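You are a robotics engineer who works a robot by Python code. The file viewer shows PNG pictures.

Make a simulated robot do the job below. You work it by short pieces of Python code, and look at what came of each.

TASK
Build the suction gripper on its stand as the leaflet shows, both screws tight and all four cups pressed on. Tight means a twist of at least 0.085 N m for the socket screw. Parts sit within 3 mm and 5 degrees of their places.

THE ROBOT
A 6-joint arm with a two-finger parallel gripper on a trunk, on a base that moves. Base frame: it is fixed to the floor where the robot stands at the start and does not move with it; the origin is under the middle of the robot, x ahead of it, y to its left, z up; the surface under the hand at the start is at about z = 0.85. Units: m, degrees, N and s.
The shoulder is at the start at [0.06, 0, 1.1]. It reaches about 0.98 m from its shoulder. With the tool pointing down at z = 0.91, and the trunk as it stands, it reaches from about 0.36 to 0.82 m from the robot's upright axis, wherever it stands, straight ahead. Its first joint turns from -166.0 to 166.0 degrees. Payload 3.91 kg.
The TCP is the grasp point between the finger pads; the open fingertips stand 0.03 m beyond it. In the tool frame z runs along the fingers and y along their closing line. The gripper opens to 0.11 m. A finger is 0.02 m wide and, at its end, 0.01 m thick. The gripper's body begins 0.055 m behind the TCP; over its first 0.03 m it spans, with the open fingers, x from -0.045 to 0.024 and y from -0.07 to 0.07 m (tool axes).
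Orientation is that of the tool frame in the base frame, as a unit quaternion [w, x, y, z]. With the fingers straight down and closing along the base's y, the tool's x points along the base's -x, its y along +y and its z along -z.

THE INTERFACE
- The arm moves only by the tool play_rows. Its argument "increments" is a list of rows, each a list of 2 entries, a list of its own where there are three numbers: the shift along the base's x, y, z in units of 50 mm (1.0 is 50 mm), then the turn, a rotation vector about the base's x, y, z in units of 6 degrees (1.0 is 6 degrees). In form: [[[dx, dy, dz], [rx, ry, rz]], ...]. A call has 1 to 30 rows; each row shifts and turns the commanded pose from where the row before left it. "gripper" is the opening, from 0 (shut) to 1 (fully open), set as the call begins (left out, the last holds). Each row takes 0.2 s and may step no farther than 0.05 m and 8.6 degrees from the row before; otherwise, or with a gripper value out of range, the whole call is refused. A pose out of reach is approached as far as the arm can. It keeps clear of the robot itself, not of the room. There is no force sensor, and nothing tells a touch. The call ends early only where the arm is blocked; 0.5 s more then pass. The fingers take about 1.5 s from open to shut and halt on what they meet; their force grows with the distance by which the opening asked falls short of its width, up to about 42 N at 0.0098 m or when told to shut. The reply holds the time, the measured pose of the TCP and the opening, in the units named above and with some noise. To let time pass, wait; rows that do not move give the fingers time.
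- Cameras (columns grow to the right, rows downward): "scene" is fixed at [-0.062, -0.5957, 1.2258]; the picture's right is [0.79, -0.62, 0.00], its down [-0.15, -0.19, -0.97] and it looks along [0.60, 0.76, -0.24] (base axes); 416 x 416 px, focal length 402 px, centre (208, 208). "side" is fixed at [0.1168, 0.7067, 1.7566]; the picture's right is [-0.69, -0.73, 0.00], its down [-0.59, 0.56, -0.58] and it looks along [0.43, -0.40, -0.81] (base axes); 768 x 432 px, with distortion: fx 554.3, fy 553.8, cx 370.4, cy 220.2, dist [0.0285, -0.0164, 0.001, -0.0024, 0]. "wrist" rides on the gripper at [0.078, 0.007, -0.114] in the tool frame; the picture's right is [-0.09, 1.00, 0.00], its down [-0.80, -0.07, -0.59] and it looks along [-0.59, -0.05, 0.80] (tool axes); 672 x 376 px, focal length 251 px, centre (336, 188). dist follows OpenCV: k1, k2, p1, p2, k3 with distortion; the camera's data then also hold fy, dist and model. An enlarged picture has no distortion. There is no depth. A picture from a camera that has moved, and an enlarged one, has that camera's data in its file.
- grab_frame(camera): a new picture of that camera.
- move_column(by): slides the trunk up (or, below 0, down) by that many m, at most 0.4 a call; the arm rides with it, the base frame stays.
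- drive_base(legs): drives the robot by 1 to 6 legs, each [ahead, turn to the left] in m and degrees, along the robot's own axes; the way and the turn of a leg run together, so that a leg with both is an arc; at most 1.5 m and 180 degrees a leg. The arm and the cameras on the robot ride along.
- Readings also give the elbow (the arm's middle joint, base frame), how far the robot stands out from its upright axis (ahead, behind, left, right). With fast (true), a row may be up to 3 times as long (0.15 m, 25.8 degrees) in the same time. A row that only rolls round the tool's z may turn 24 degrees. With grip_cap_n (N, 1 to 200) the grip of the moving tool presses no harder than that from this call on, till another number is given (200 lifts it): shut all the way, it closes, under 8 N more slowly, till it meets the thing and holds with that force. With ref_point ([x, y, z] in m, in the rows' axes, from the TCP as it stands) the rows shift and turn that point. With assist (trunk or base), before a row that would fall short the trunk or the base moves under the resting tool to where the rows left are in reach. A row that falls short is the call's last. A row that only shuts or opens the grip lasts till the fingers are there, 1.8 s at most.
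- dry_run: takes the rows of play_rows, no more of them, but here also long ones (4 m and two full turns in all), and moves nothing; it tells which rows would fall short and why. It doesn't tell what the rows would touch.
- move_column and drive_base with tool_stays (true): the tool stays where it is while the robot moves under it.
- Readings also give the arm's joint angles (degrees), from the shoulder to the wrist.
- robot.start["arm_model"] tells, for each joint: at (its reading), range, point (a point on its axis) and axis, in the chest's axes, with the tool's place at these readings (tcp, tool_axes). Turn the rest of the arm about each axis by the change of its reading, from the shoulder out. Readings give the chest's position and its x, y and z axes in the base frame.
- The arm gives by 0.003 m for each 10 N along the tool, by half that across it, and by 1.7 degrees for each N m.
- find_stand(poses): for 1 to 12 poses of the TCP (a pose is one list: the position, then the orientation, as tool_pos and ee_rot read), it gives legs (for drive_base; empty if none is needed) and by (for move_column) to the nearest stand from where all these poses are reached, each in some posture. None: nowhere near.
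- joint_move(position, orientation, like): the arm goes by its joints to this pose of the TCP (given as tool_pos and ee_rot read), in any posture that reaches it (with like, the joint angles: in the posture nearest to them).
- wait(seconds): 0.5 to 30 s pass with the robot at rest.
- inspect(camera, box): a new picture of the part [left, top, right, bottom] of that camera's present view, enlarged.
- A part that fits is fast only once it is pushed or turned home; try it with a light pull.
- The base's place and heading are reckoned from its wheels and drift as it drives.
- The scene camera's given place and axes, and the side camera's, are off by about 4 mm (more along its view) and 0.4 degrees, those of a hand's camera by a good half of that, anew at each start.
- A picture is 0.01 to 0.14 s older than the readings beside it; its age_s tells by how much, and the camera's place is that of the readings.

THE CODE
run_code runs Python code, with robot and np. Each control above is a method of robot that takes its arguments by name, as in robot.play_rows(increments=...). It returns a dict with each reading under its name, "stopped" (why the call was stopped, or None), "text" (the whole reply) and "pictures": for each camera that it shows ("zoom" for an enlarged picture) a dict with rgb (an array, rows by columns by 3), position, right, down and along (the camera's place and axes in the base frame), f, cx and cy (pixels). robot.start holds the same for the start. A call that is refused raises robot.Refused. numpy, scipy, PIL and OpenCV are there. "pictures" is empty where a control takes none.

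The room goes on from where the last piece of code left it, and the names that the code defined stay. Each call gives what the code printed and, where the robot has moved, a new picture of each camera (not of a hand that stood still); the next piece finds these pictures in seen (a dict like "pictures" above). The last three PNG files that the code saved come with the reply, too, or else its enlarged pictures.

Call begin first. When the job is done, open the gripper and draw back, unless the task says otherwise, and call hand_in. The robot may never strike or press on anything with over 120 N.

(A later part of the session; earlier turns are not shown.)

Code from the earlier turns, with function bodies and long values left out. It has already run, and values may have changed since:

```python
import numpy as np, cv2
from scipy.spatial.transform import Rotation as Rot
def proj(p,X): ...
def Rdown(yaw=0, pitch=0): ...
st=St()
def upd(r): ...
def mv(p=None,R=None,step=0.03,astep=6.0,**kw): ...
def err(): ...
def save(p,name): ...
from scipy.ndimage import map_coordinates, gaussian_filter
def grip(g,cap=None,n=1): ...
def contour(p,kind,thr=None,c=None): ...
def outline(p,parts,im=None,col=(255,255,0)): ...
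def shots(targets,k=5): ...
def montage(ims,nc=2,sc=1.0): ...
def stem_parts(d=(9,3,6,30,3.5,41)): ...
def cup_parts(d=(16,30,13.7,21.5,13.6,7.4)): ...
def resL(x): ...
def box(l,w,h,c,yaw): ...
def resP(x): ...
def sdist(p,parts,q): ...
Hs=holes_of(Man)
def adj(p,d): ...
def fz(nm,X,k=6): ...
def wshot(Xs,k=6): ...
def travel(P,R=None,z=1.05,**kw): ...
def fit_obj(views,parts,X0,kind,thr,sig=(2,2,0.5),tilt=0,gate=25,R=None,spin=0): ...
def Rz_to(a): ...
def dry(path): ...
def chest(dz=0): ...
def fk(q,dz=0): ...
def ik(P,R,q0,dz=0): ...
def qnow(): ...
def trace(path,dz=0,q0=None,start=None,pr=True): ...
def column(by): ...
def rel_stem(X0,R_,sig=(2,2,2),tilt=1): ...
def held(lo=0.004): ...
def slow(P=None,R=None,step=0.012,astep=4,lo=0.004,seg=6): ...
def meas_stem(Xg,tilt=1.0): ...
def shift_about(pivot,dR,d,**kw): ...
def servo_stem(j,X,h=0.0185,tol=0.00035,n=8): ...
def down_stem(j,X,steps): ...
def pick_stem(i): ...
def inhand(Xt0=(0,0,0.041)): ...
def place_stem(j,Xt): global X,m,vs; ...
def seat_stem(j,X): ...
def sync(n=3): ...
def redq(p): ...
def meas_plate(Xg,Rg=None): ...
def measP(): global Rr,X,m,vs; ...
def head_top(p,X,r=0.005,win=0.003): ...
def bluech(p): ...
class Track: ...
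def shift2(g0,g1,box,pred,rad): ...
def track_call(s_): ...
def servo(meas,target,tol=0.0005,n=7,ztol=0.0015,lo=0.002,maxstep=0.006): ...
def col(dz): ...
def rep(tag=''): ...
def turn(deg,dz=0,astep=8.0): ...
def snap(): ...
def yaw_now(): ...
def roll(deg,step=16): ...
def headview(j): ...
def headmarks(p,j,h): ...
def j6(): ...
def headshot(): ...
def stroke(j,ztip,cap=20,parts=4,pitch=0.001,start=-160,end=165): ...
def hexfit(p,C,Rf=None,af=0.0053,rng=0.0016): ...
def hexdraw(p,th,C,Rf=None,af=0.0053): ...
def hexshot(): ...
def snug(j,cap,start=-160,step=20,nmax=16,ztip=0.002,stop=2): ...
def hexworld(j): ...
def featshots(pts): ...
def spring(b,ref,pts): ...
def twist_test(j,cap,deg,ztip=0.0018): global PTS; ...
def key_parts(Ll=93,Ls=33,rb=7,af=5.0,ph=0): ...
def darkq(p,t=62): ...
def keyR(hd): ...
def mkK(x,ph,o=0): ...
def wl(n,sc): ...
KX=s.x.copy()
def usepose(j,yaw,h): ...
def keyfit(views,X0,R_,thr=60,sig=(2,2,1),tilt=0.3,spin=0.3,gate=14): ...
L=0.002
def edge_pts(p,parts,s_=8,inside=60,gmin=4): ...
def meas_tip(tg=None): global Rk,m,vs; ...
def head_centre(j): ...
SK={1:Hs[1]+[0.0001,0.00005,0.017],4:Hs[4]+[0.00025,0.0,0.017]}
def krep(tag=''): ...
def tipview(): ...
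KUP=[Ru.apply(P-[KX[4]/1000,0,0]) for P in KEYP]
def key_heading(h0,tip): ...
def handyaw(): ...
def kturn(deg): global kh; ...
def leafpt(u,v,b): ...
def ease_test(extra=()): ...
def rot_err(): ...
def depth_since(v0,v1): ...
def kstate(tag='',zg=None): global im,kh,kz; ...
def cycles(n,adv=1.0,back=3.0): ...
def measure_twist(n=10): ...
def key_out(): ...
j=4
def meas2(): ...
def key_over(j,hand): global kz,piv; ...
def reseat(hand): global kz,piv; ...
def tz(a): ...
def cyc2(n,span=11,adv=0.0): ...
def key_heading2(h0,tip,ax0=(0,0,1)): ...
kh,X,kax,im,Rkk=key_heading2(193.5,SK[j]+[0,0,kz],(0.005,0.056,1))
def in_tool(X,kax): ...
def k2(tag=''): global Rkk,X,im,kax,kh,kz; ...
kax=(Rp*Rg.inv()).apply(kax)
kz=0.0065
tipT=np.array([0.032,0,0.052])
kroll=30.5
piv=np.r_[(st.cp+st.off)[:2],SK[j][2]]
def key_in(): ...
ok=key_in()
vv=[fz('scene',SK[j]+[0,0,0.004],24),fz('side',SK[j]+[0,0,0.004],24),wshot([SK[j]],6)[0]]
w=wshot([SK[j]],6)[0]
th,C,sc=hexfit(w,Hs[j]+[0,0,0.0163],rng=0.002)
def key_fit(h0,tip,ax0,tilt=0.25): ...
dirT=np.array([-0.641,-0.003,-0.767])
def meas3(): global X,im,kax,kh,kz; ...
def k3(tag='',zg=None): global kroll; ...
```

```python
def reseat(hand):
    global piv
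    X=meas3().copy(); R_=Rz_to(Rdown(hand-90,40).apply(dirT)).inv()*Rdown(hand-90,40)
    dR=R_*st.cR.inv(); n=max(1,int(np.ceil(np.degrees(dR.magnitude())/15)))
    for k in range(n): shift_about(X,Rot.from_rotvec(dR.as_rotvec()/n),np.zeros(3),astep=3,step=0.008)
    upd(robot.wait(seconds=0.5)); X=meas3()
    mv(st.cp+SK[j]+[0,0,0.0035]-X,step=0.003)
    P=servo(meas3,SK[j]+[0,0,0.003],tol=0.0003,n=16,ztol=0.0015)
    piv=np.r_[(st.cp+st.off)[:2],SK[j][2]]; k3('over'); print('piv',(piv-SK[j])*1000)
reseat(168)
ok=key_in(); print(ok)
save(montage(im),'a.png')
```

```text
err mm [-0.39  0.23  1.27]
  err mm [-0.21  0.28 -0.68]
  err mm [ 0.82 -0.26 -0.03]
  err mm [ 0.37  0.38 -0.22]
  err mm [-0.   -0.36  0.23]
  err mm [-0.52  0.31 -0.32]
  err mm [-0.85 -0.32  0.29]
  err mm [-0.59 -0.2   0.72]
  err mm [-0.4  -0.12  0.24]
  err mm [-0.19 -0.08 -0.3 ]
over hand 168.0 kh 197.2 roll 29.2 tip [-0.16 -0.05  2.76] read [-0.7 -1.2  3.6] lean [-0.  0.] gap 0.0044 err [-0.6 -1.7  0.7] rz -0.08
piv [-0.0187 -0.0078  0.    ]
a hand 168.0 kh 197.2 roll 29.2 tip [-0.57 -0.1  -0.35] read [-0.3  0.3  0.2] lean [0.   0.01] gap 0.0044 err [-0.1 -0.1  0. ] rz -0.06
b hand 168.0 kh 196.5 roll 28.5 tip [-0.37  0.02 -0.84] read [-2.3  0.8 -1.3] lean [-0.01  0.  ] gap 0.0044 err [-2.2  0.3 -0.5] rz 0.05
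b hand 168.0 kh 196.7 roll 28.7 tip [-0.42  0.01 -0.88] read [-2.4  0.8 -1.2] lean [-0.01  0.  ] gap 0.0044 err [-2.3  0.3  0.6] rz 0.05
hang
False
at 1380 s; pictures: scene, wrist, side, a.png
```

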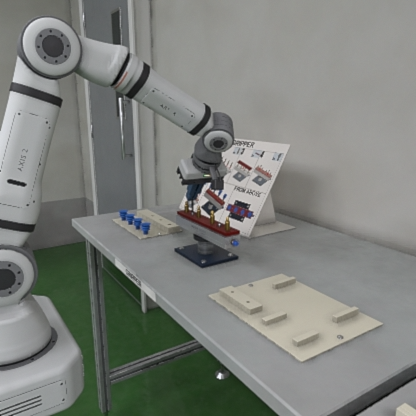

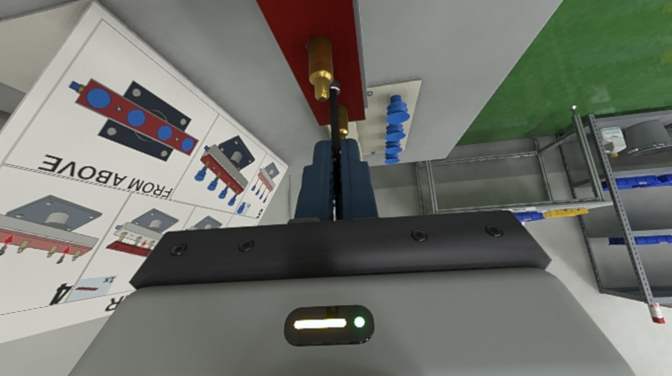

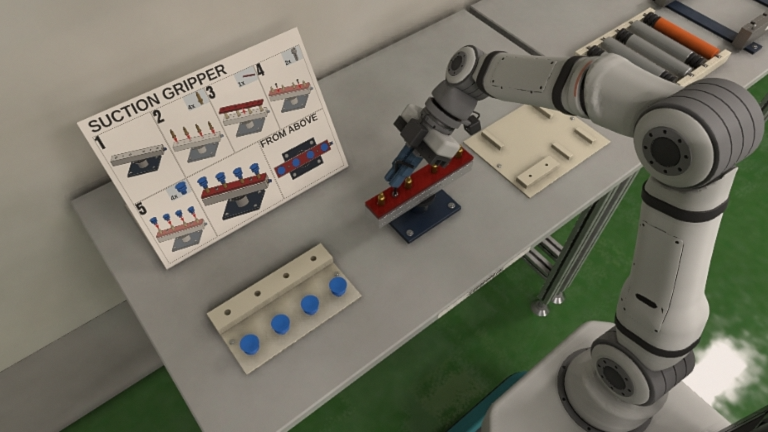

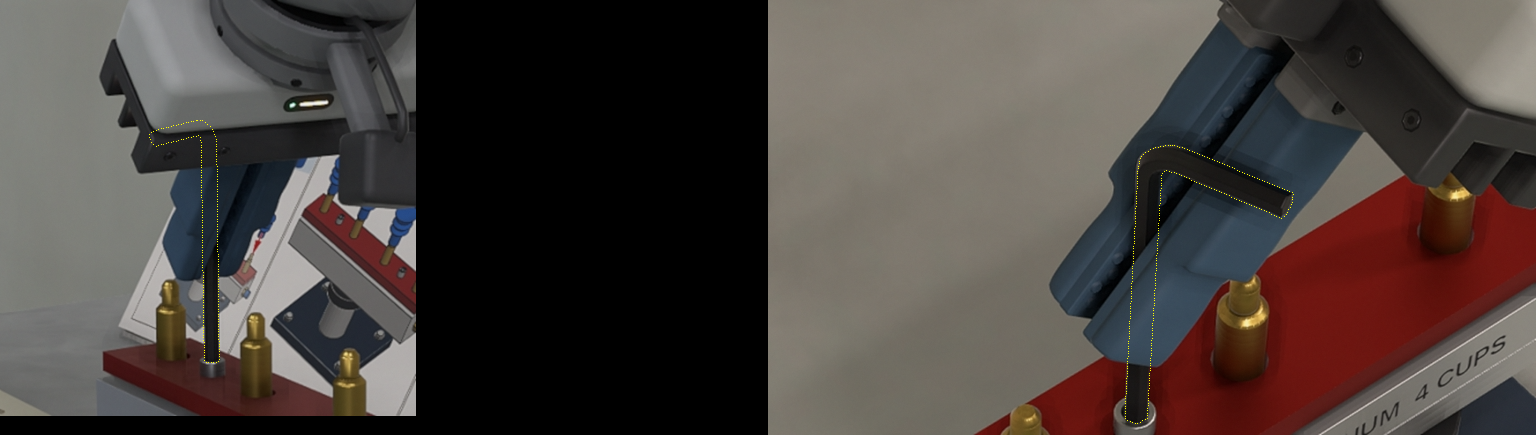

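```python
for d in ([0.0009,0,0],[0,0,-0.0008],[0.0003,0.0005,0],[0,-0.001,0]):
    mv(st.cp+d,step=0.0005); k3('n')
    if kz<-0.0016: break
print(((st.cp+st.cR.apply(tipT)-SK[j])*1000).round(1))
save(montage(im),'a.png')
```

```text
n hand 168.0 kh 196.7 roll 28.7 tip [-0.27  0.01 -1.  ] read [-2.3  0.8 -1.3] lean [-0.01  0.  ] gap 0.0044 err [-3.   0.3  0.5] rz 0.06
n hand 168.0 kh 196.8 roll 28.8 tip [-0.04  0.07 -1.82] read [ 0.5  0.4 -1.7] lean [-0.  0.] gap 0.0044 err [-0.3  0.   0.9] rz -0.1
[ 1.   0.3 -2.6]
at 1382 s; pictures: scene, wrist, side, a.png
```

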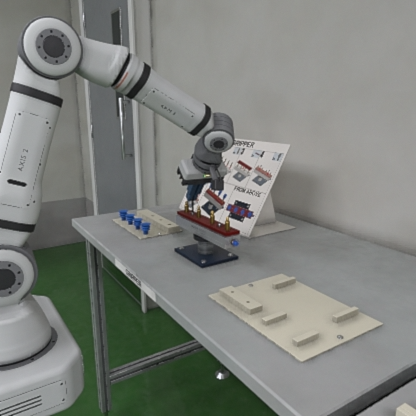

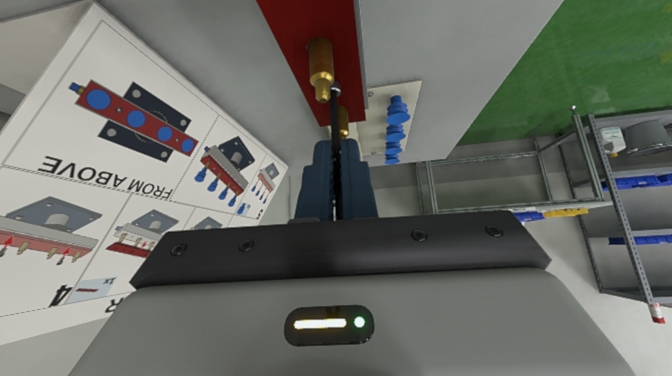

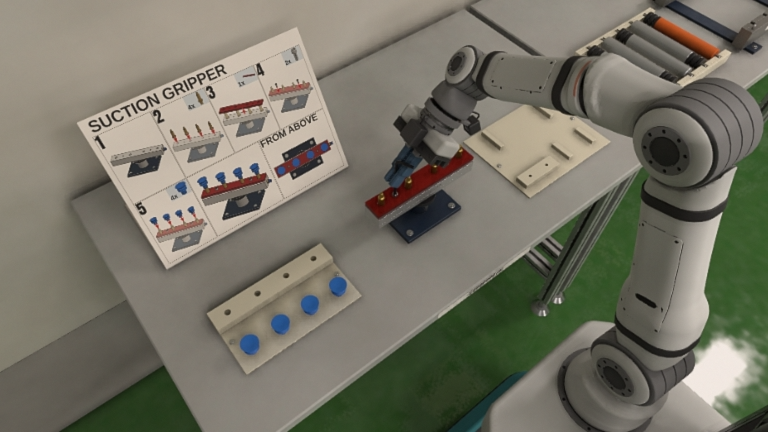

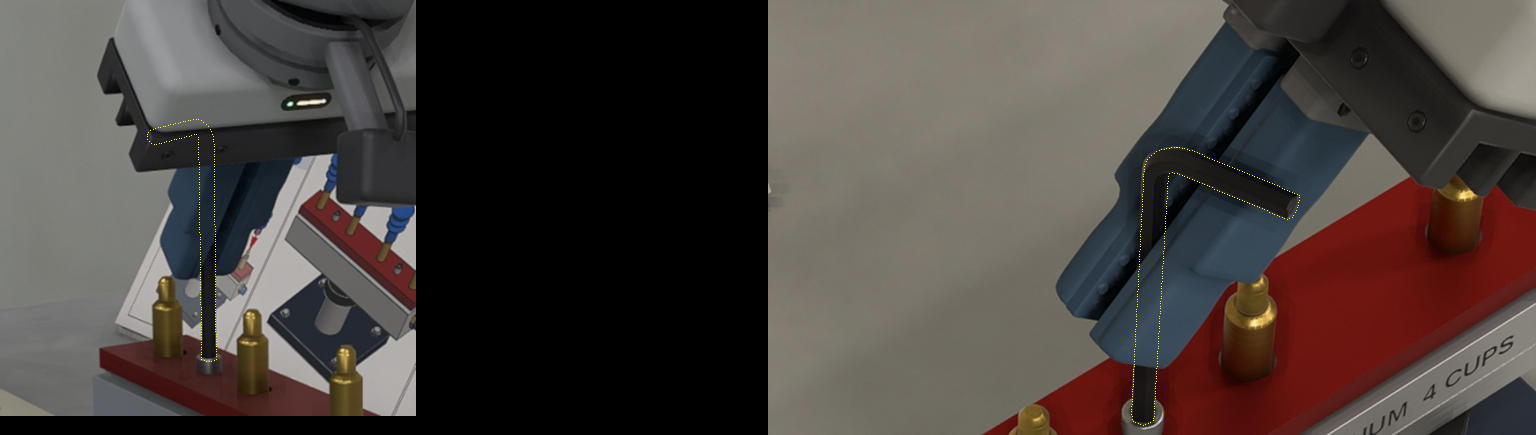

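```python
col(-0.001); k3('b')
if kz>-0.003: col(-0.0007); k3('b')
piv=np.r_[(st.cp+st.cR.apply(tipT))[:2],SK[j][2]]
def pull(n,stop=38,da=3):
    for k in range(n):
        tz(-da); k3('t%d'%k)
        if kz>-0.002 or kroll>stop or np.linalg.norm(err()[0][:2])>3: break
if kz<-0.0026: pull(8)
save(montage(im),'a.png')
```

```text
b hand 168.0 kh 197.0 roll 29.0 tip [-0.01  0.02 -3.25] read [ 1.  -0.1 -2. ] lean [0.   0.01] gap 0.0044 err [ 0.3 -0.5  1.6] rz -0.0
t0 hand 165.0 kh 194.2 roll 29.2 tip [ 0.09  0.05 -3.39] read [ 1.1 -0.1 -1.9] lean [0.   0.01] gap 0.0044 err [ 0.2 -0.4  1.7] rz -0.09
t1 hand 162.0 kh 192.7 roll 30.7 tip [ 0.43  0.22 -3.39] read [ 1.1 -0.  -1.9] lean [0.01 0.  ] gap 0.0044 err [ 0.6 -0.3  1.7] rz 0.56
t2 hand 159.0 kh 192.6 roll 33.6 tip [ 0.38  0.37 -3.5 ] read [-0.   0.2 -2.8] lean [0.01 0.  ] gap 0.0044 err [-0.8 -0.1  0.8] rz 0.31
t3 hand 156.0 kh 192.4 roll 36.4 tip [ 0.2   0.09 -3.32] read [-0.1  0.  -2.8] lean [0. 0.] gap 0.0045 err [-0.9 -0.5  0.8] rz 0.38
t4 hand 153.0 kh 192.1 roll 39.1 tip [ 0.38  0.37 -3.45] read [ 0.3 -0.3 -3.9] lean [0.01 0.  ] gap 0.0044 err [-0.5 -0.5 -0.3] rz 0.31
at 1389 s; pictures: scene, wrist, side, a.png
```

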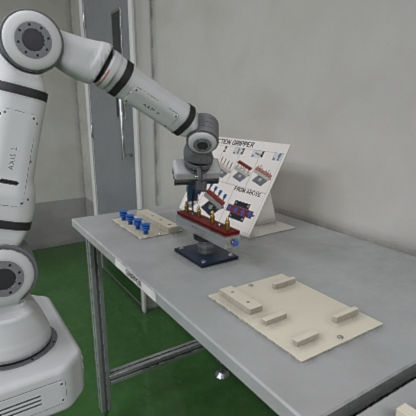

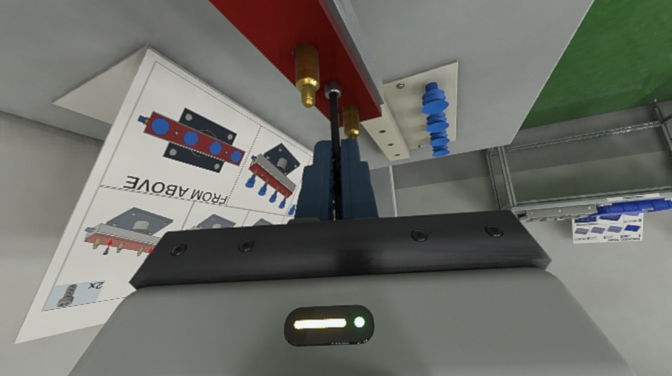

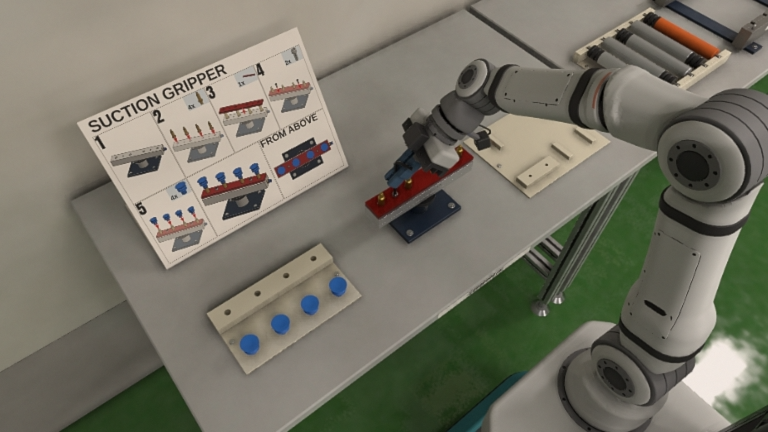

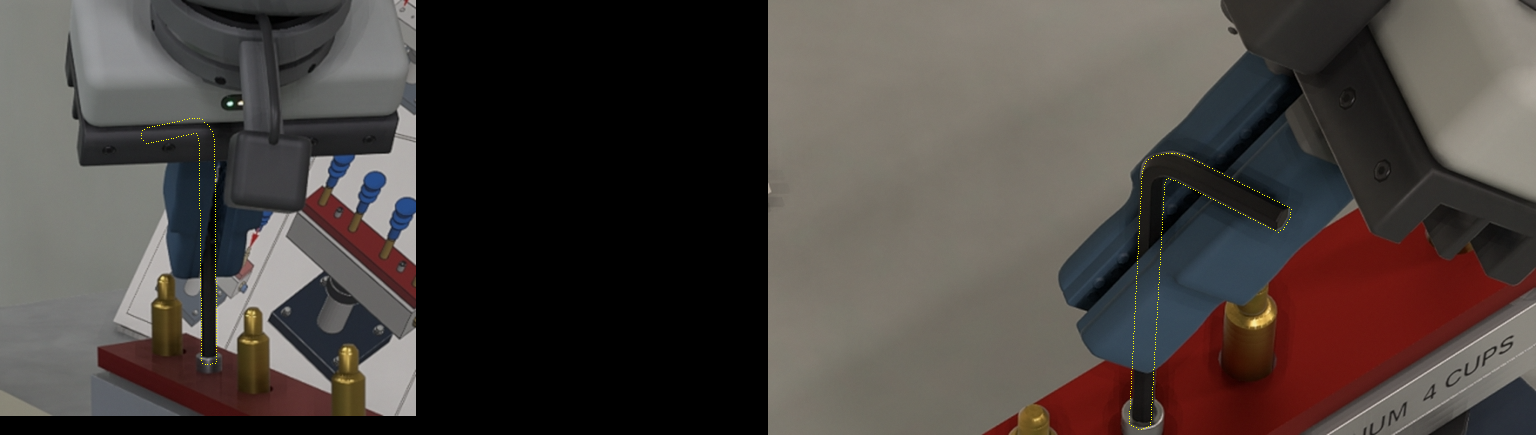

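```python
pull(2,stop=46)
for k in range(4):
    tz(4.5); k3('u%d'%k)
    if kh%360>195: break
save(montage(im),'a.png')
```

```text
t0 hand 150.0 kh 192.3 roll 42.3 tip [ 0.41  0.39 -3.48] read [ 0.2  0.  -3.9] lean [0.01 0.  ] gap 0.0044 err [-0.5 -0.5 -0.3] rz 0.27
t1 hand 147.0 kh 191.4 roll 44.4 tip [ 0.25  0.24 -3.32] read [-1.3  0.4 -2.7] lean [0.01 0.  ] gap 0.0045 err [-2.  -0.2  0.9] rz 0.52
u0 hand 151.5 kh 195.2 roll 43.7 tip [ 0.16  0.14 -3.47] read [ 0.5  0.5 -2.8] lean [0.   0.01] gap 0.0045 err [-0.3  0.1  0.8] rz -0.17
at 1393 s; pictures: scene, wrist, side, a.png
```

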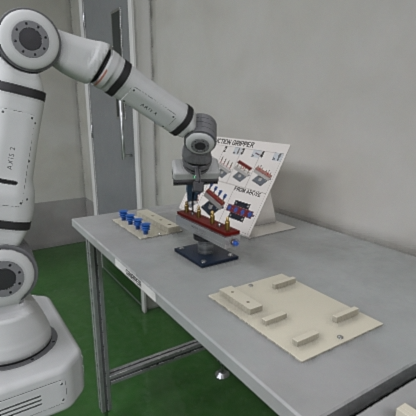

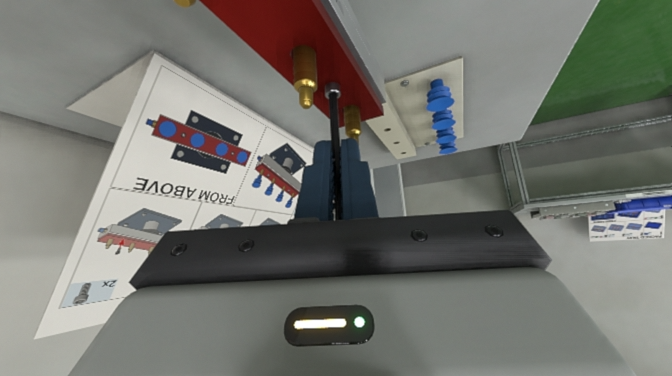

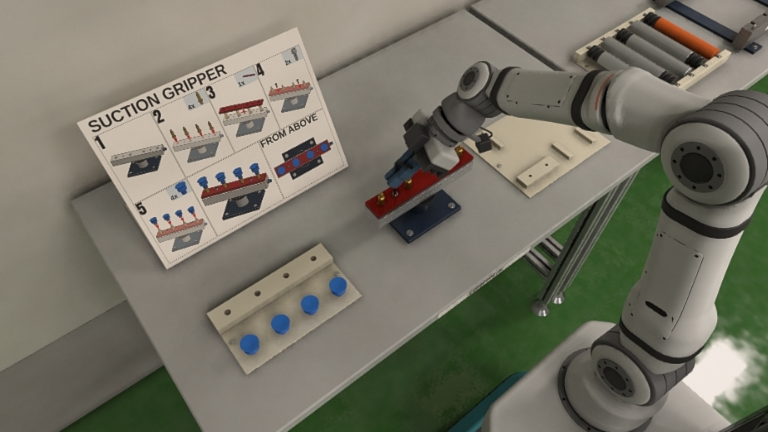

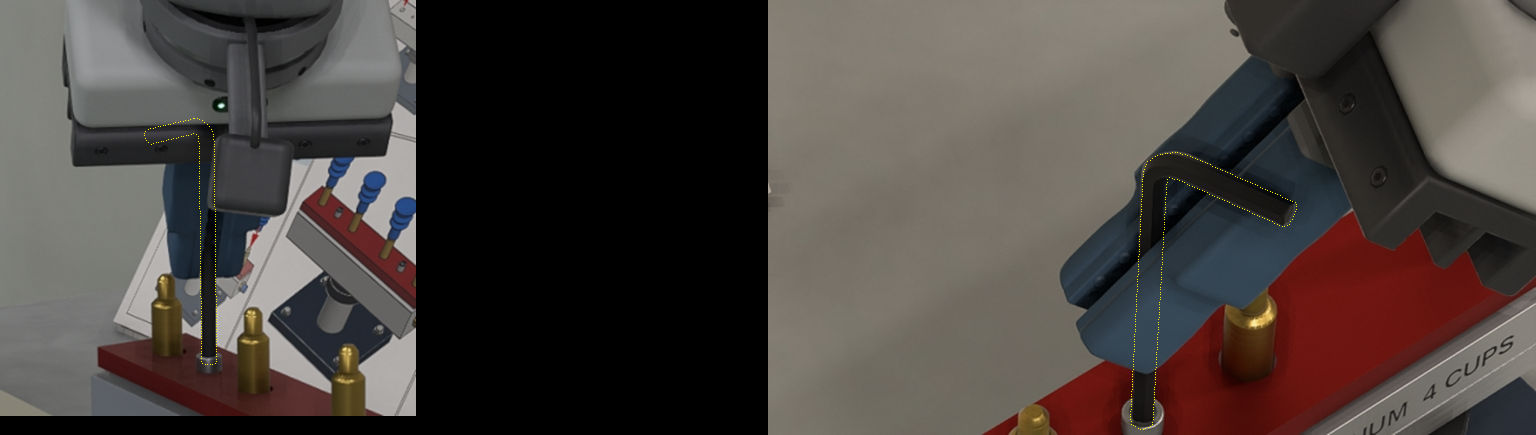

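```python
tz(1.5); grip(0.011); upd(robot.wait(seconds=0.7)); print(st.gap)
kz=-0.0035; k2('open')
tipW=SK[j]+[0,0,-0.0034]
Rn_=Rz_to(kax*np.array([0.6,0.6,1]))*Rdown(kh-19-90,40); Pn_=tipW-Rn_.apply(tipT); print(Pn_-st.cp)
p0,R_0=st.cp.copy(),st.cR; rv=(Rn_*R_0.inv()).as_rotvec()
for f in (0.33,0.67,1.0):
    Rf=Rot.from_rotvec(rv*f)*R_0; t0=p0+R_0.apply(tipT)
    mv(t0+(tipW-t0)*f-Rf.apply(tipT),Rf,step=0.003,astep=2); kz=-0.0035; k2('mv')
grip(0,200); upd(robot.wait(seconds=1.0)); print(st.gap); kz=-0.0035; k2('shut')
col(0.004); kz=0.0005; k2('up'); col(0.006); kz=0.0065; k2('up')
save(montage(im),'a.png')
```

```text
0.0104
open hand 153.0 kh 197.1 roll 44.1 tip [-0.06 -0.25 -3.86] lean [-0.83  1.86] gap 0.0104 err [ 0.3 -0.4  0.7]
tipT [0.0332 0.0012 0.0522] dir [-0.658  0.025 -0.753]  crossing x=+10,0,-10: [array([0.01  , 0.0021, 0.0257]), array([0.    , 0.0024, 0.0143]), array([-0.01  ,  0.0028,  0.0029])]
[ 0.0023 -0.0003  0.0004]
mv hand 161.3 kh 197.2 roll 35.9 tip [ 0.01 -0.3  -3.61] lean [-2.34 -0.21] gap 0.0104 err [ 0.3  0.6 -0.1]
tipT [0.033  0.0005 0.0511] dir [-0.624  0.032 -0.781]  crossing x=+10,0,-10: [array([0.01  , 0.0017, 0.0223]), array([0.    , 0.0022, 0.0098]), array([-0.01  ,  0.0027, -0.0028])]
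mv hand 169.8 kh 197.4 roll 27.6 tip [ 0.04 -0.17 -3.51] lean [-2.12 -1.79] gap 0.0104 err [ 1.4 -0.1  1.3]
tipT [0.0332 0.0016 0.0527] dir [-0.603  0.023 -0.797]  crossing x=+10,0,-10: [array([0.01  , 0.0025, 0.022 ]), array([0.    , 0.0029, 0.0088]), array([-0.01  ,  0.0033, -0.0044])]
mv hand 178.1 kh 197.9 roll 19.8 tip [-0.04 -0.05 -3.3 ] lean [-2.44 -3.33] gap 0.0104 err [-0.6  1.1 -0.7]
tipT [ 0.0324 -0.0006  0.0507] dir [-0.58   0.031 -0.814]  crossing x=+10,0,-10: [array([0.01  , 0.0006, 0.0193]), array([0.    , 0.0012, 0.0053]), array([-0.01  ,  0.0017, -0.0087])]
0.0041
shut hand 178.1 kh 200.8 roll 22.8 tip [-0.01 -0.15 -3.28] lean [-0.93 -3.2 ] gap 0.0041 err [-0.7  1.2 -0.9]
tipT [ 0.0324 -0.0007  0.0504] dir [-0.583  0.005 -0.812]  crossing x=+10,0,-10: [array([ 0.01  , -0.0005,  0.0192]), array([ 0.    , -0.0004,  0.0053]), array([-0.01  , -0.0004, -0.0086])]
up hand 178.1 kh 200.6 roll 22.6 tip [0.24 0.12 0.31] lean [-0.98 -3.49] gap 0.0041 err [-0.4  0.7  0.5]
tipT [ 0.0329 -0.0006  0.0523] dir [-0.579  0.006 -0.815]  crossing x=+10,0,-10: [array([ 0.01  , -0.0004,  0.02  ]), array([ 0.    , -0.0003,  0.006 ]), array([-0.01  , -0.0002, -0.0081])]
up hand 178.1 kh 200.9 roll 22.9 tip [ 0.54 -0.12  6.18] lean [-0.9  -3.36] gap 0.0042 err [0.7 0.5 0.1]
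tipT [0.0328 0.0002 0.0521] dir [-0.581  0.004 -0.814]  crossing x=+10,0,-10: [array([0.01  , 0.0003, 0.0201]), array([0.    , 0.0004, 0.0061]), array([-0.01  ,  0.0005, -0.0079])]
at 1407 s; pictures: scene, wrist, side, a.png
```

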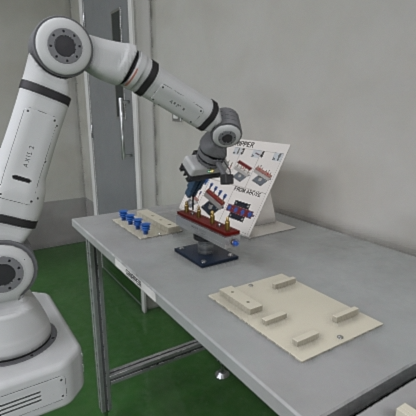

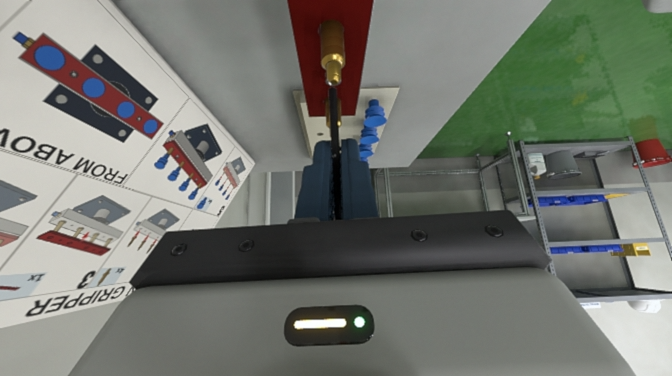

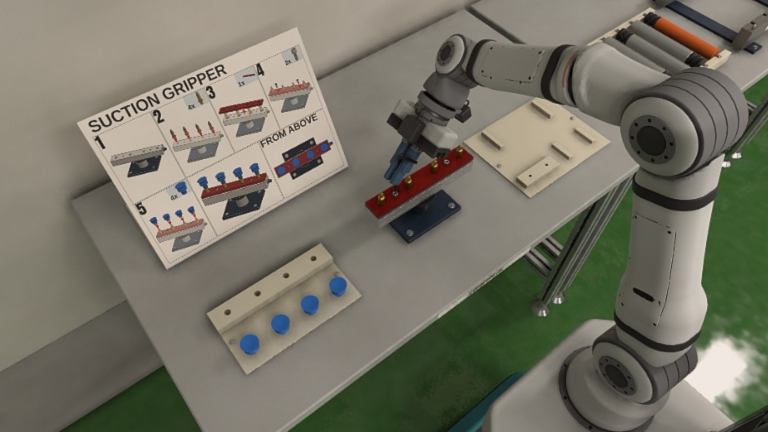

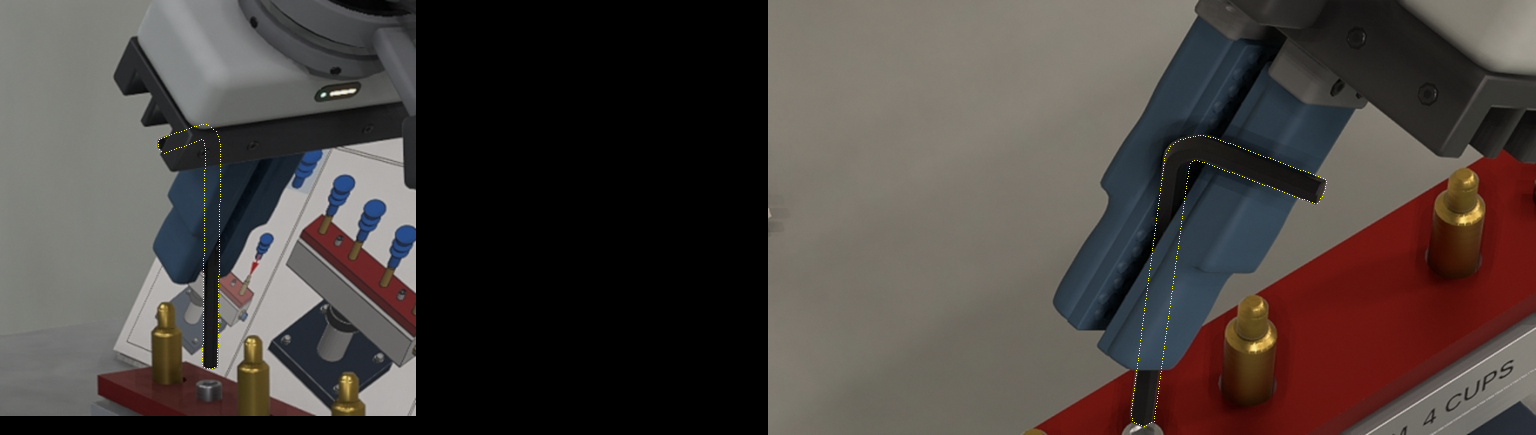

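```python
dirT=np.array([-0.581,0.004,-0.814]); dirT/=np.linalg.norm(dirT); tipT=np.array([0.0328,0,0.0521]); kroll=22.8
def Rkey(hand): 
    R_=Rdown(hand-90,35.5); return Rz_to(R_.apply(dirT)).inv()*R_
col(0.012)
slow(SK[4]+[0,0,0.045]-Rkey(178.5).apply(tipT),Rkey(178.5),lo=L); sync(2)
print('far',head_centre(4)[0])
j=1
slow(SK[j]+[0,0,0.045]-Rkey(178.5).apply(tipT),Rkey(178.5),lo=L); upd(robot.wait(seconds=0.5))
th2,C2,sc2,zs,zc=head_centre(j); print('near side',th2,sc2)
slow(SK[j]+[0,0,0.012]-Rkey(178.5).apply(tipT),Rkey(178.5),lo=L); k3('near')
w=wshot([SK[j]],6)[0]; th,C,sc=hexfit(w,Hs[j]+[0,0,0.0163],rng=0.002); print('wrist',th,sc)
save(montage([hexdraw(w,th,C)]+im),'a.png')
```

```text
sync [ 0.3  0.3 -0.1] [ 0.22  0.07 -0.1 ]
far 49.55119735419184
near side 52.87857747878071 0.8902057560802851
near hand 178.5 kh 201.1 roll 22.6 tip [-0.1  -0.13 12.72] read [ 0.6  0.  11.6] lean [0. 0.] gap 0.0042 err [ 0.2  0.  -0.4] rz -0.05
wrist 52.10781534830963 0.8415102139045555
at 1416 s; pictures: scene, wrist, side, a.png
```

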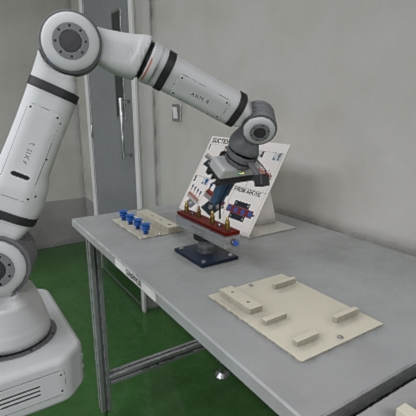

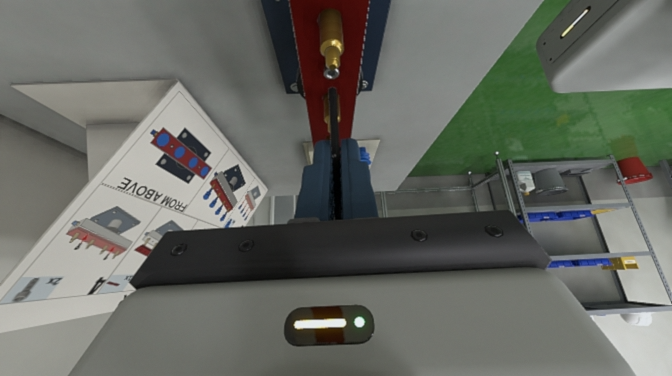

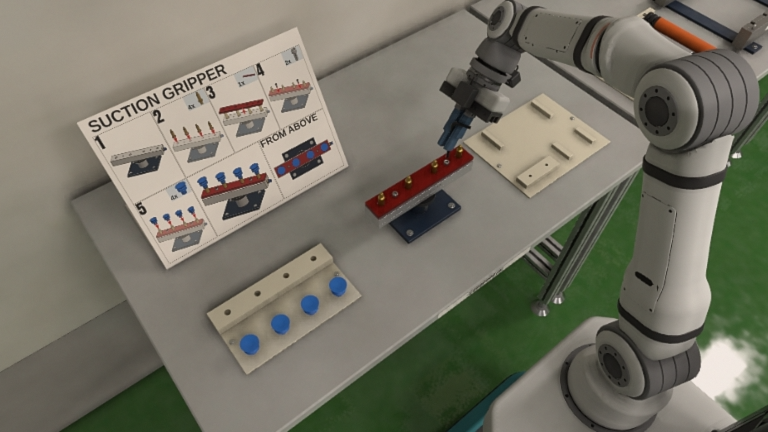

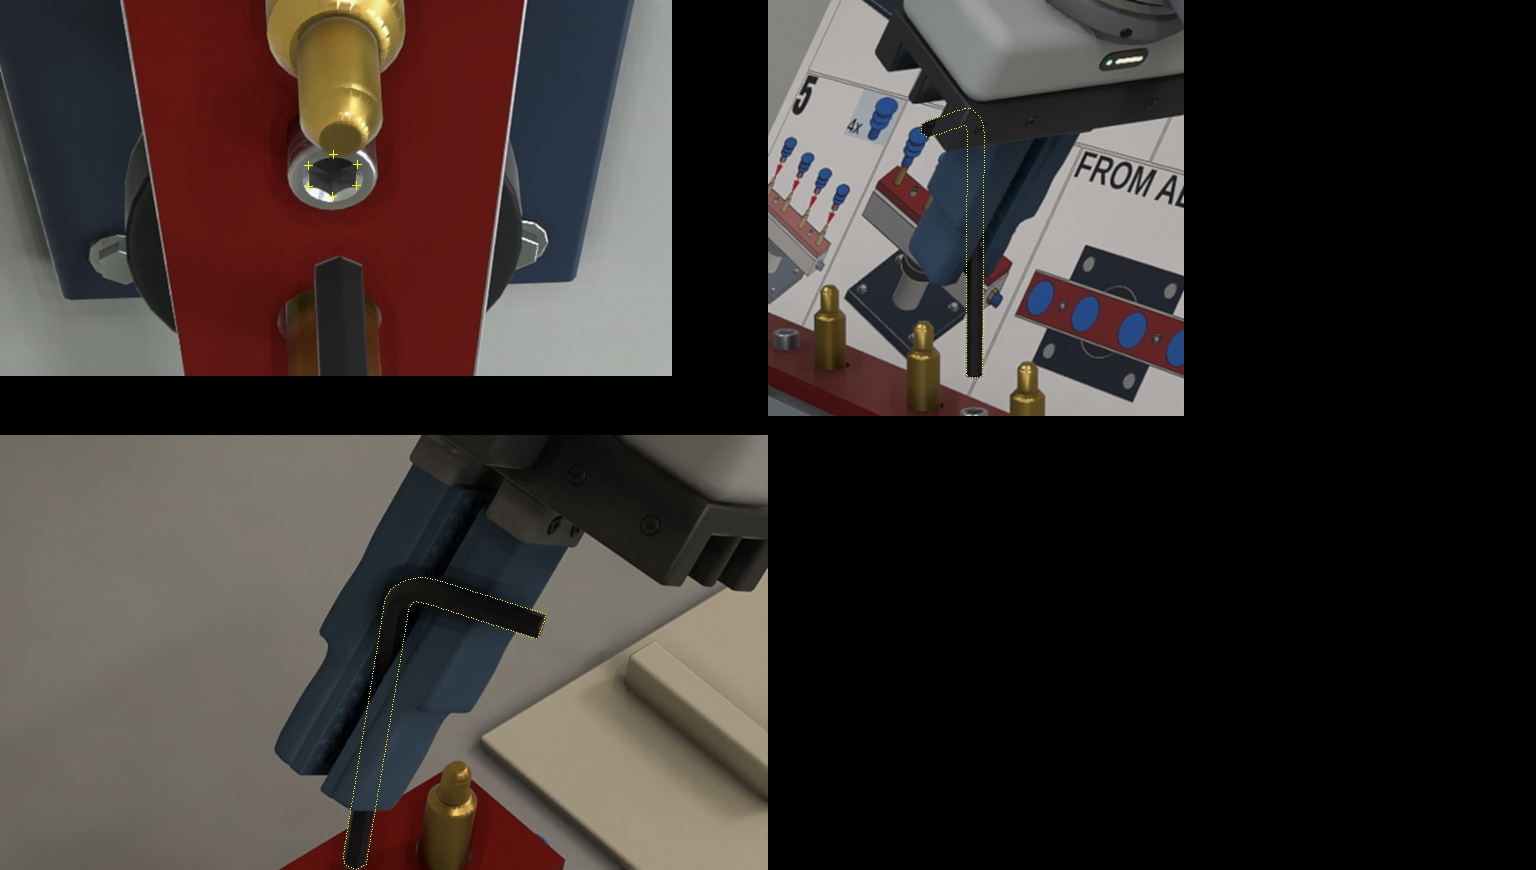

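```python
piv=np.r_[(st.cp+st.cR.apply(tipT))[:2],SK[j][2]]
base=[]
for rep in range(2):
    b=[]
    for k in range(12):
        tz(-3); b.append(rot_err()[2])
    base+=b; print(np.round(b,2)); 
    shift_about(piv,Rot.from_euler('z',18,degrees=True),np.zeros(3),astep=3); shift_about(piv,Rot.from_euler('z',18,degrees=True),np.zeros(3),astep=3); held(L)
print('free lag %.3f +- %.3f'%(np.mean(base),np.std(base,ddof=1)/np.sqrt(len(base))))
upd(robot.wait(seconds=0.5)); X=meas3(); mv(st.cp+SK[j]+[0,0,0.0035]-X,step=0.003)
P=servo(meas3,SK[j]+[0,0,0.003],tol=0.0003,n=16,ztol=0.0015); k3('over')
ok=key_in(); print(ok)
save(montage(im),'a.png')
```

```text
[ 0.24  0.09  0.33  0.01  0.43 -0.1   0.24 -0.    0.25  0.13  0.01  0.17]
[ 0.15  0.27  0.09  0.18  0.04 -0.12  0.29 -0.04  0.25  0.09  0.33  0.06]
free lag 0.141 +- 0.029
  err mm [ 0.6  -0.06 -0.22]
  err mm [-0.53 -0.13  0.25]
  err mm [-0.15 -0.1   0.02]
over hand 178.5 kh 203.8 roll 25.3 tip [-0.12 -0.15  3.09] read [ 0.1 -0.1  1.9] lean [0.01 0.01] gap 0.0041 err [-0.2 -0.9 -0.6] rz -0.05
a hand 178.5 kh 204.0 roll 25.5 tip [ 0.1  -0.08  0.06] read [ 0.  -0.5  0.2] lean [0.01 0.  ] gap 0.0041 err [-0.3 -1.3  0.7] rz -0.03
b hand 178.5 kh 203.9 roll 25.4 tip [ 0.3   0.18 -1.04] read [ 0.2  0.4 -0.8] lean [0. 0.] gap 0.0041 err [-0.1 -0.4  0.7] rz -0.04
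b hand 178.5 kh 203.8 roll 25.3 tip [ 0.38  0.17 -1.01] read [ 0.2  0.4 -0.8] lean [0.01 0.  ] gap 0.0041 err [-0.1 -0.4  1.7] rz -0.04
hang
False
at 1451 s; pictures: scene, wrist, side, a.png
```

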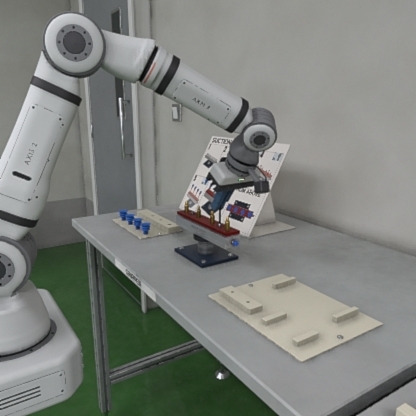

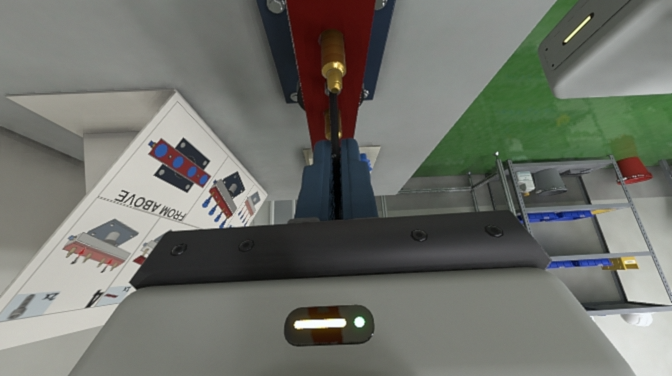

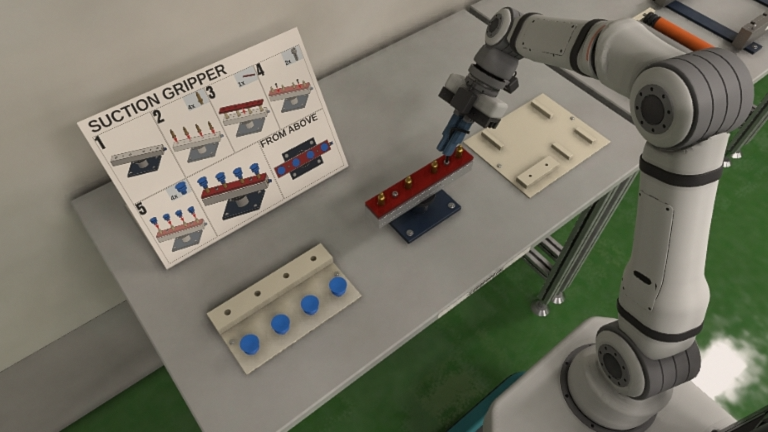

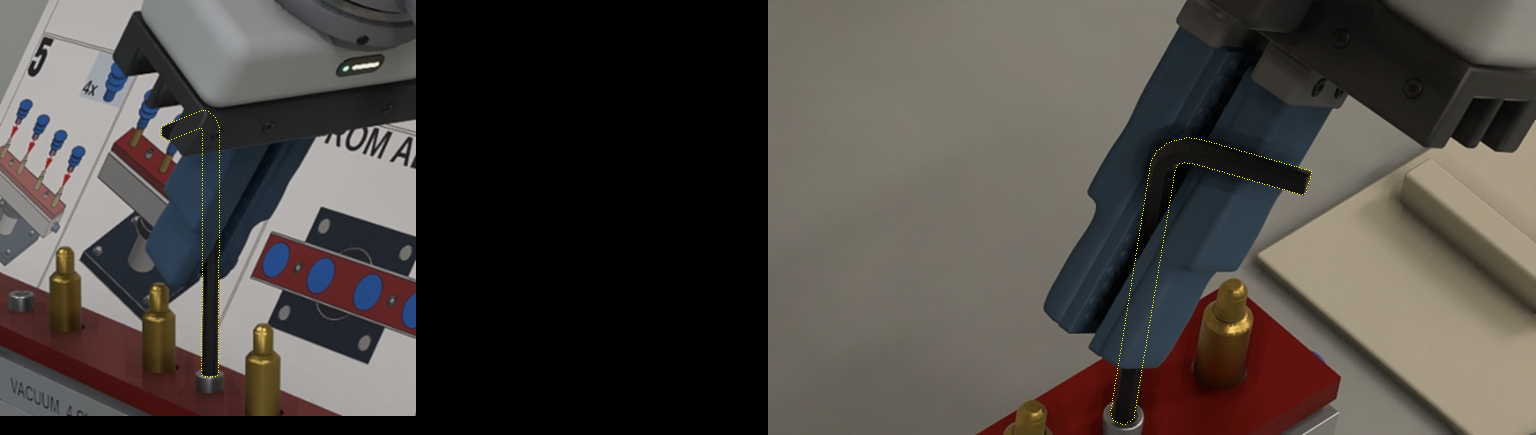

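```python
piv=np.r_[(st.cp+st.cR.apply(tipT))[:2],SK[j][2]]
shift_about(piv,Rot.from_euler('z',-1.8,degrees=True),np.array([-0.0008,-0.0003,0]),astep=1); k3('n')
if kz>-0.0014: mv(st.cp+[-0.0003,-0.0003,-0.0008],step=0.0005); k3('n')
print(((st.cp+st.cR.apply(tipT)-SK[j])*1000).round(1))
if kz<-0.0014:
    for k in range(2):
        if kz>-0.003: col(-0.0009); k3('b')
save(montage(im),'a.png')
```

```text
n hand 176.7 kh 201.1 roll 24.4 tip [-0.34 -0.08 -1.88] read [-0.8 -0.  -3.5] lean [-0.  0.] gap 0.0041 err [-1.  -0.6 -1. ] rz -0.19
[-0.5  0.5 -2.5]
b hand 176.7 kh 200.5 roll 23.8 tip [-0.09 -0.11 -2.6 ] read [-0.8  0.1 -4. ] lean [ 0. -0.] gap 0.0041 err [-0.8 -0.2 -0.6] rz -0.17
b hand 176.7 kh 200.4 roll 23.7 tip [-0.31 -0.35 -2.78] read [-0.8  0.1 -4.1] lean [-0.01 -0.  ] gap 0.0042 err [-0.8 -0.2  0.2] rz -0.17
at 1455 s; pictures: scene, wrist, side, a.png
```

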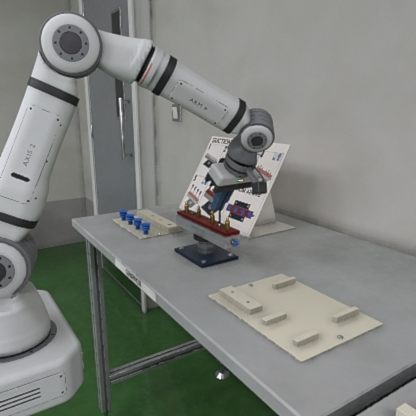

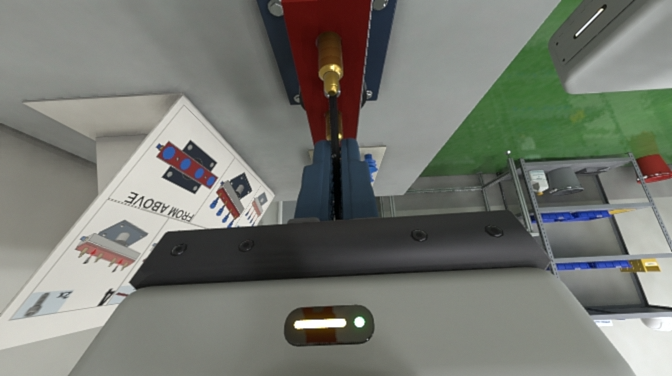

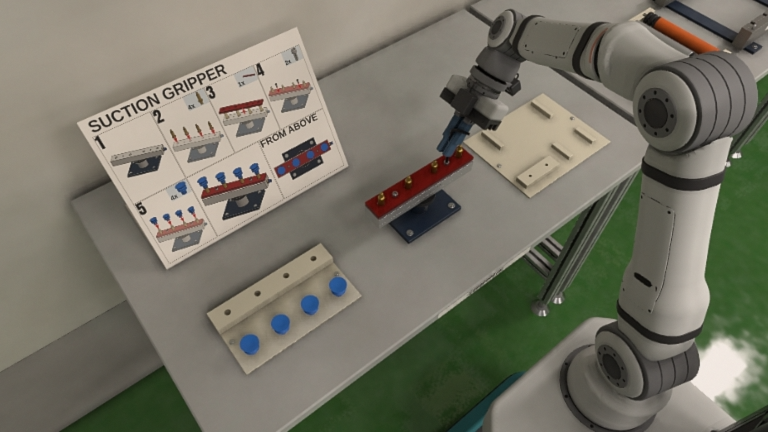

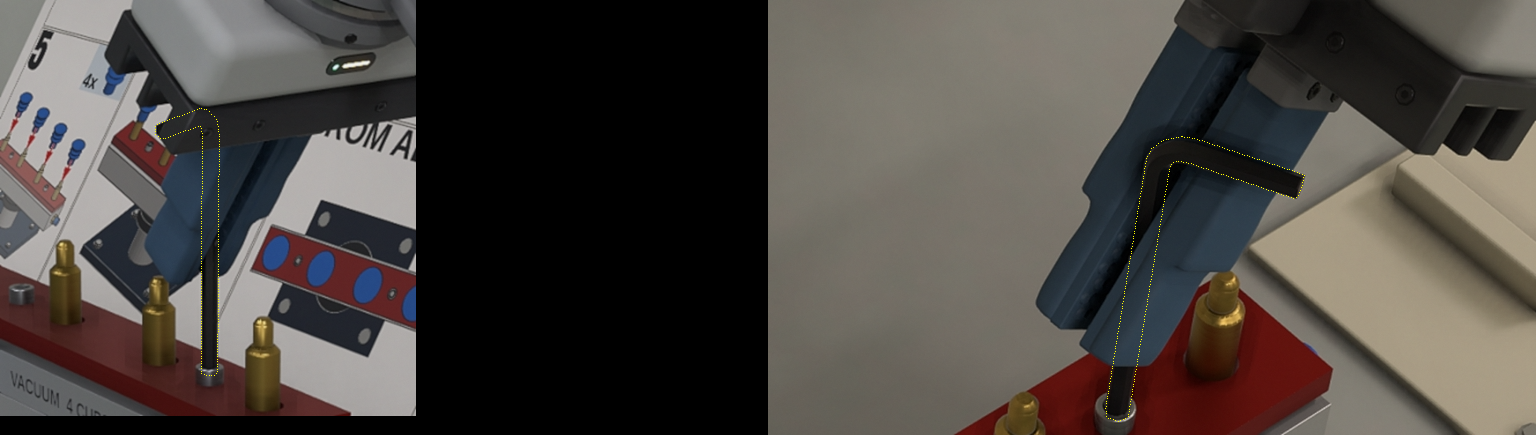

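```python
piv=np.r_[(st.cp+st.cR.apply(tipT))[:2],SK[j][2]]
rec=[]
def pull(n,stop=38,da=3):
    for k in range(n):
        tz(-da); r0=rot_err()[2]; k3('t%d r0 %.2f'%(k,r0)); rec.append((handyaw()%360,kh%360,kroll,r0))
        if kz>-0.0019 or kroll>stop or np.linalg.norm(err()[0][:2])>3 or r0>1.0: break
pull(12,stop=38)
save(montage(im),'a.png')
```

```text
t0 r0 0.20 hand 173.7 kh 196.5 roll 22.8 tip [-0.24 -0.01 -2.69] read [-0.3  0.1 -4.1] lean [-0.01  0.01] gap 0.0042 err [-0.6 -0.4  0.2] rz 0.01
t1 r0 -0.08 hand 170.7 kh 193.8 roll 23.1 tip [-0.16 -0.13 -2.88] read [-0.3  0.1 -4. ] lean [-0.01  0.01] gap 0.0042 err [-0.5 -0.5  0.2] rz -0.11
t2 r0 0.21 hand 167.7 kh 193.8 roll 26.1 tip [-0.04  0.32 -3.3 ] read [-0.4  0.1 -4.1] lean [0. 0.] gap 0.0042 err [-0.5 -0.2  0.2] rz 0.21
t3 r0 0.46 hand 164.7 kh 191.9 roll 27.2 tip [-0.17 -0.15 -2.98] read [-0.4  0.3 -4. ] lean [-0.  0.] gap 0.0042 err [-0.3 -0.3  0.2] rz 0.42
t4 r0 0.48 hand 161.7 kh 192.2 roll 30.5 tip [-0.41 -0.07 -4.71] read [-0.5  0.5 -4.5] lean [-0. -0.] gap 0.0042 err [-0.5  0.2 -0.2] rz 0.4
t5 r0 0.68 hand 158.7 kh 189.9 roll 31.2 tip [-0.46 -0.19 -4.71] read [-0.6  0.7 -4.5] lean [-0. -0.] gap 0.0042 err [-0.7  0.1 -0.3] rz 0.46
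t6 r0 0.85 hand 155.7 kh 187.1 roll 31.4 tip [-0.27 -0.35 -4.2 ] read [-0.3  0.6 -4.5] lean [-0. -0.] gap 0.0042 err [-0.3 -0.2 -0.3] rz 0.68
t7 r0 0.76 hand 152.7 kh 184.7 roll 32.0 tip [-0.09 -0.07 -4.06] read [-0.4  0.6 -4.5] lean [-0. -0.] gap 0.0042 err [-0.3 -0.3 -0.3] rz 0.68
t8 r0 0.83 hand 149.7 kh 181.9 roll 32.2 tip [-0.19 -0.11 -3.89] read [-0.3  0.6 -4.5] lean [-0.01  0.  ] gap 0.0042 err [-0.3 -0.3 -0.3] rz 0.79
t9 r0 0.55 hand 146.7 kh 178.9 roll 32.2 tip [-0.19 -0.02 -4.26] read [ 0.5  0.4 -3. ] lean [-0. -0.] gap 0.0042 err [ 0.3 -0.2  1.2] rz 0.46
t10 r0 0.66 hand 143.7 kh 176.2 roll 32.5 tip [-0.27 -0.24 -4.26] read [ 0.4  0.4 -3. ] lean [-0. -0.] gap 0.0042 err [ 0.3 -0.3  1.2] rz 0.59
t11 r0 0.96 hand 140.7 kh 173.8 roll 33.1 tip [-0.26 -0.45 -4.34] read [ 0.5  0.4 -3. ] lean [-0.   -0.01] gap 0.0042 err [ 0.3 -0.5  1.2] rz 0.88
at 1469 s; pictures: scene, wrist, side, a.png
```

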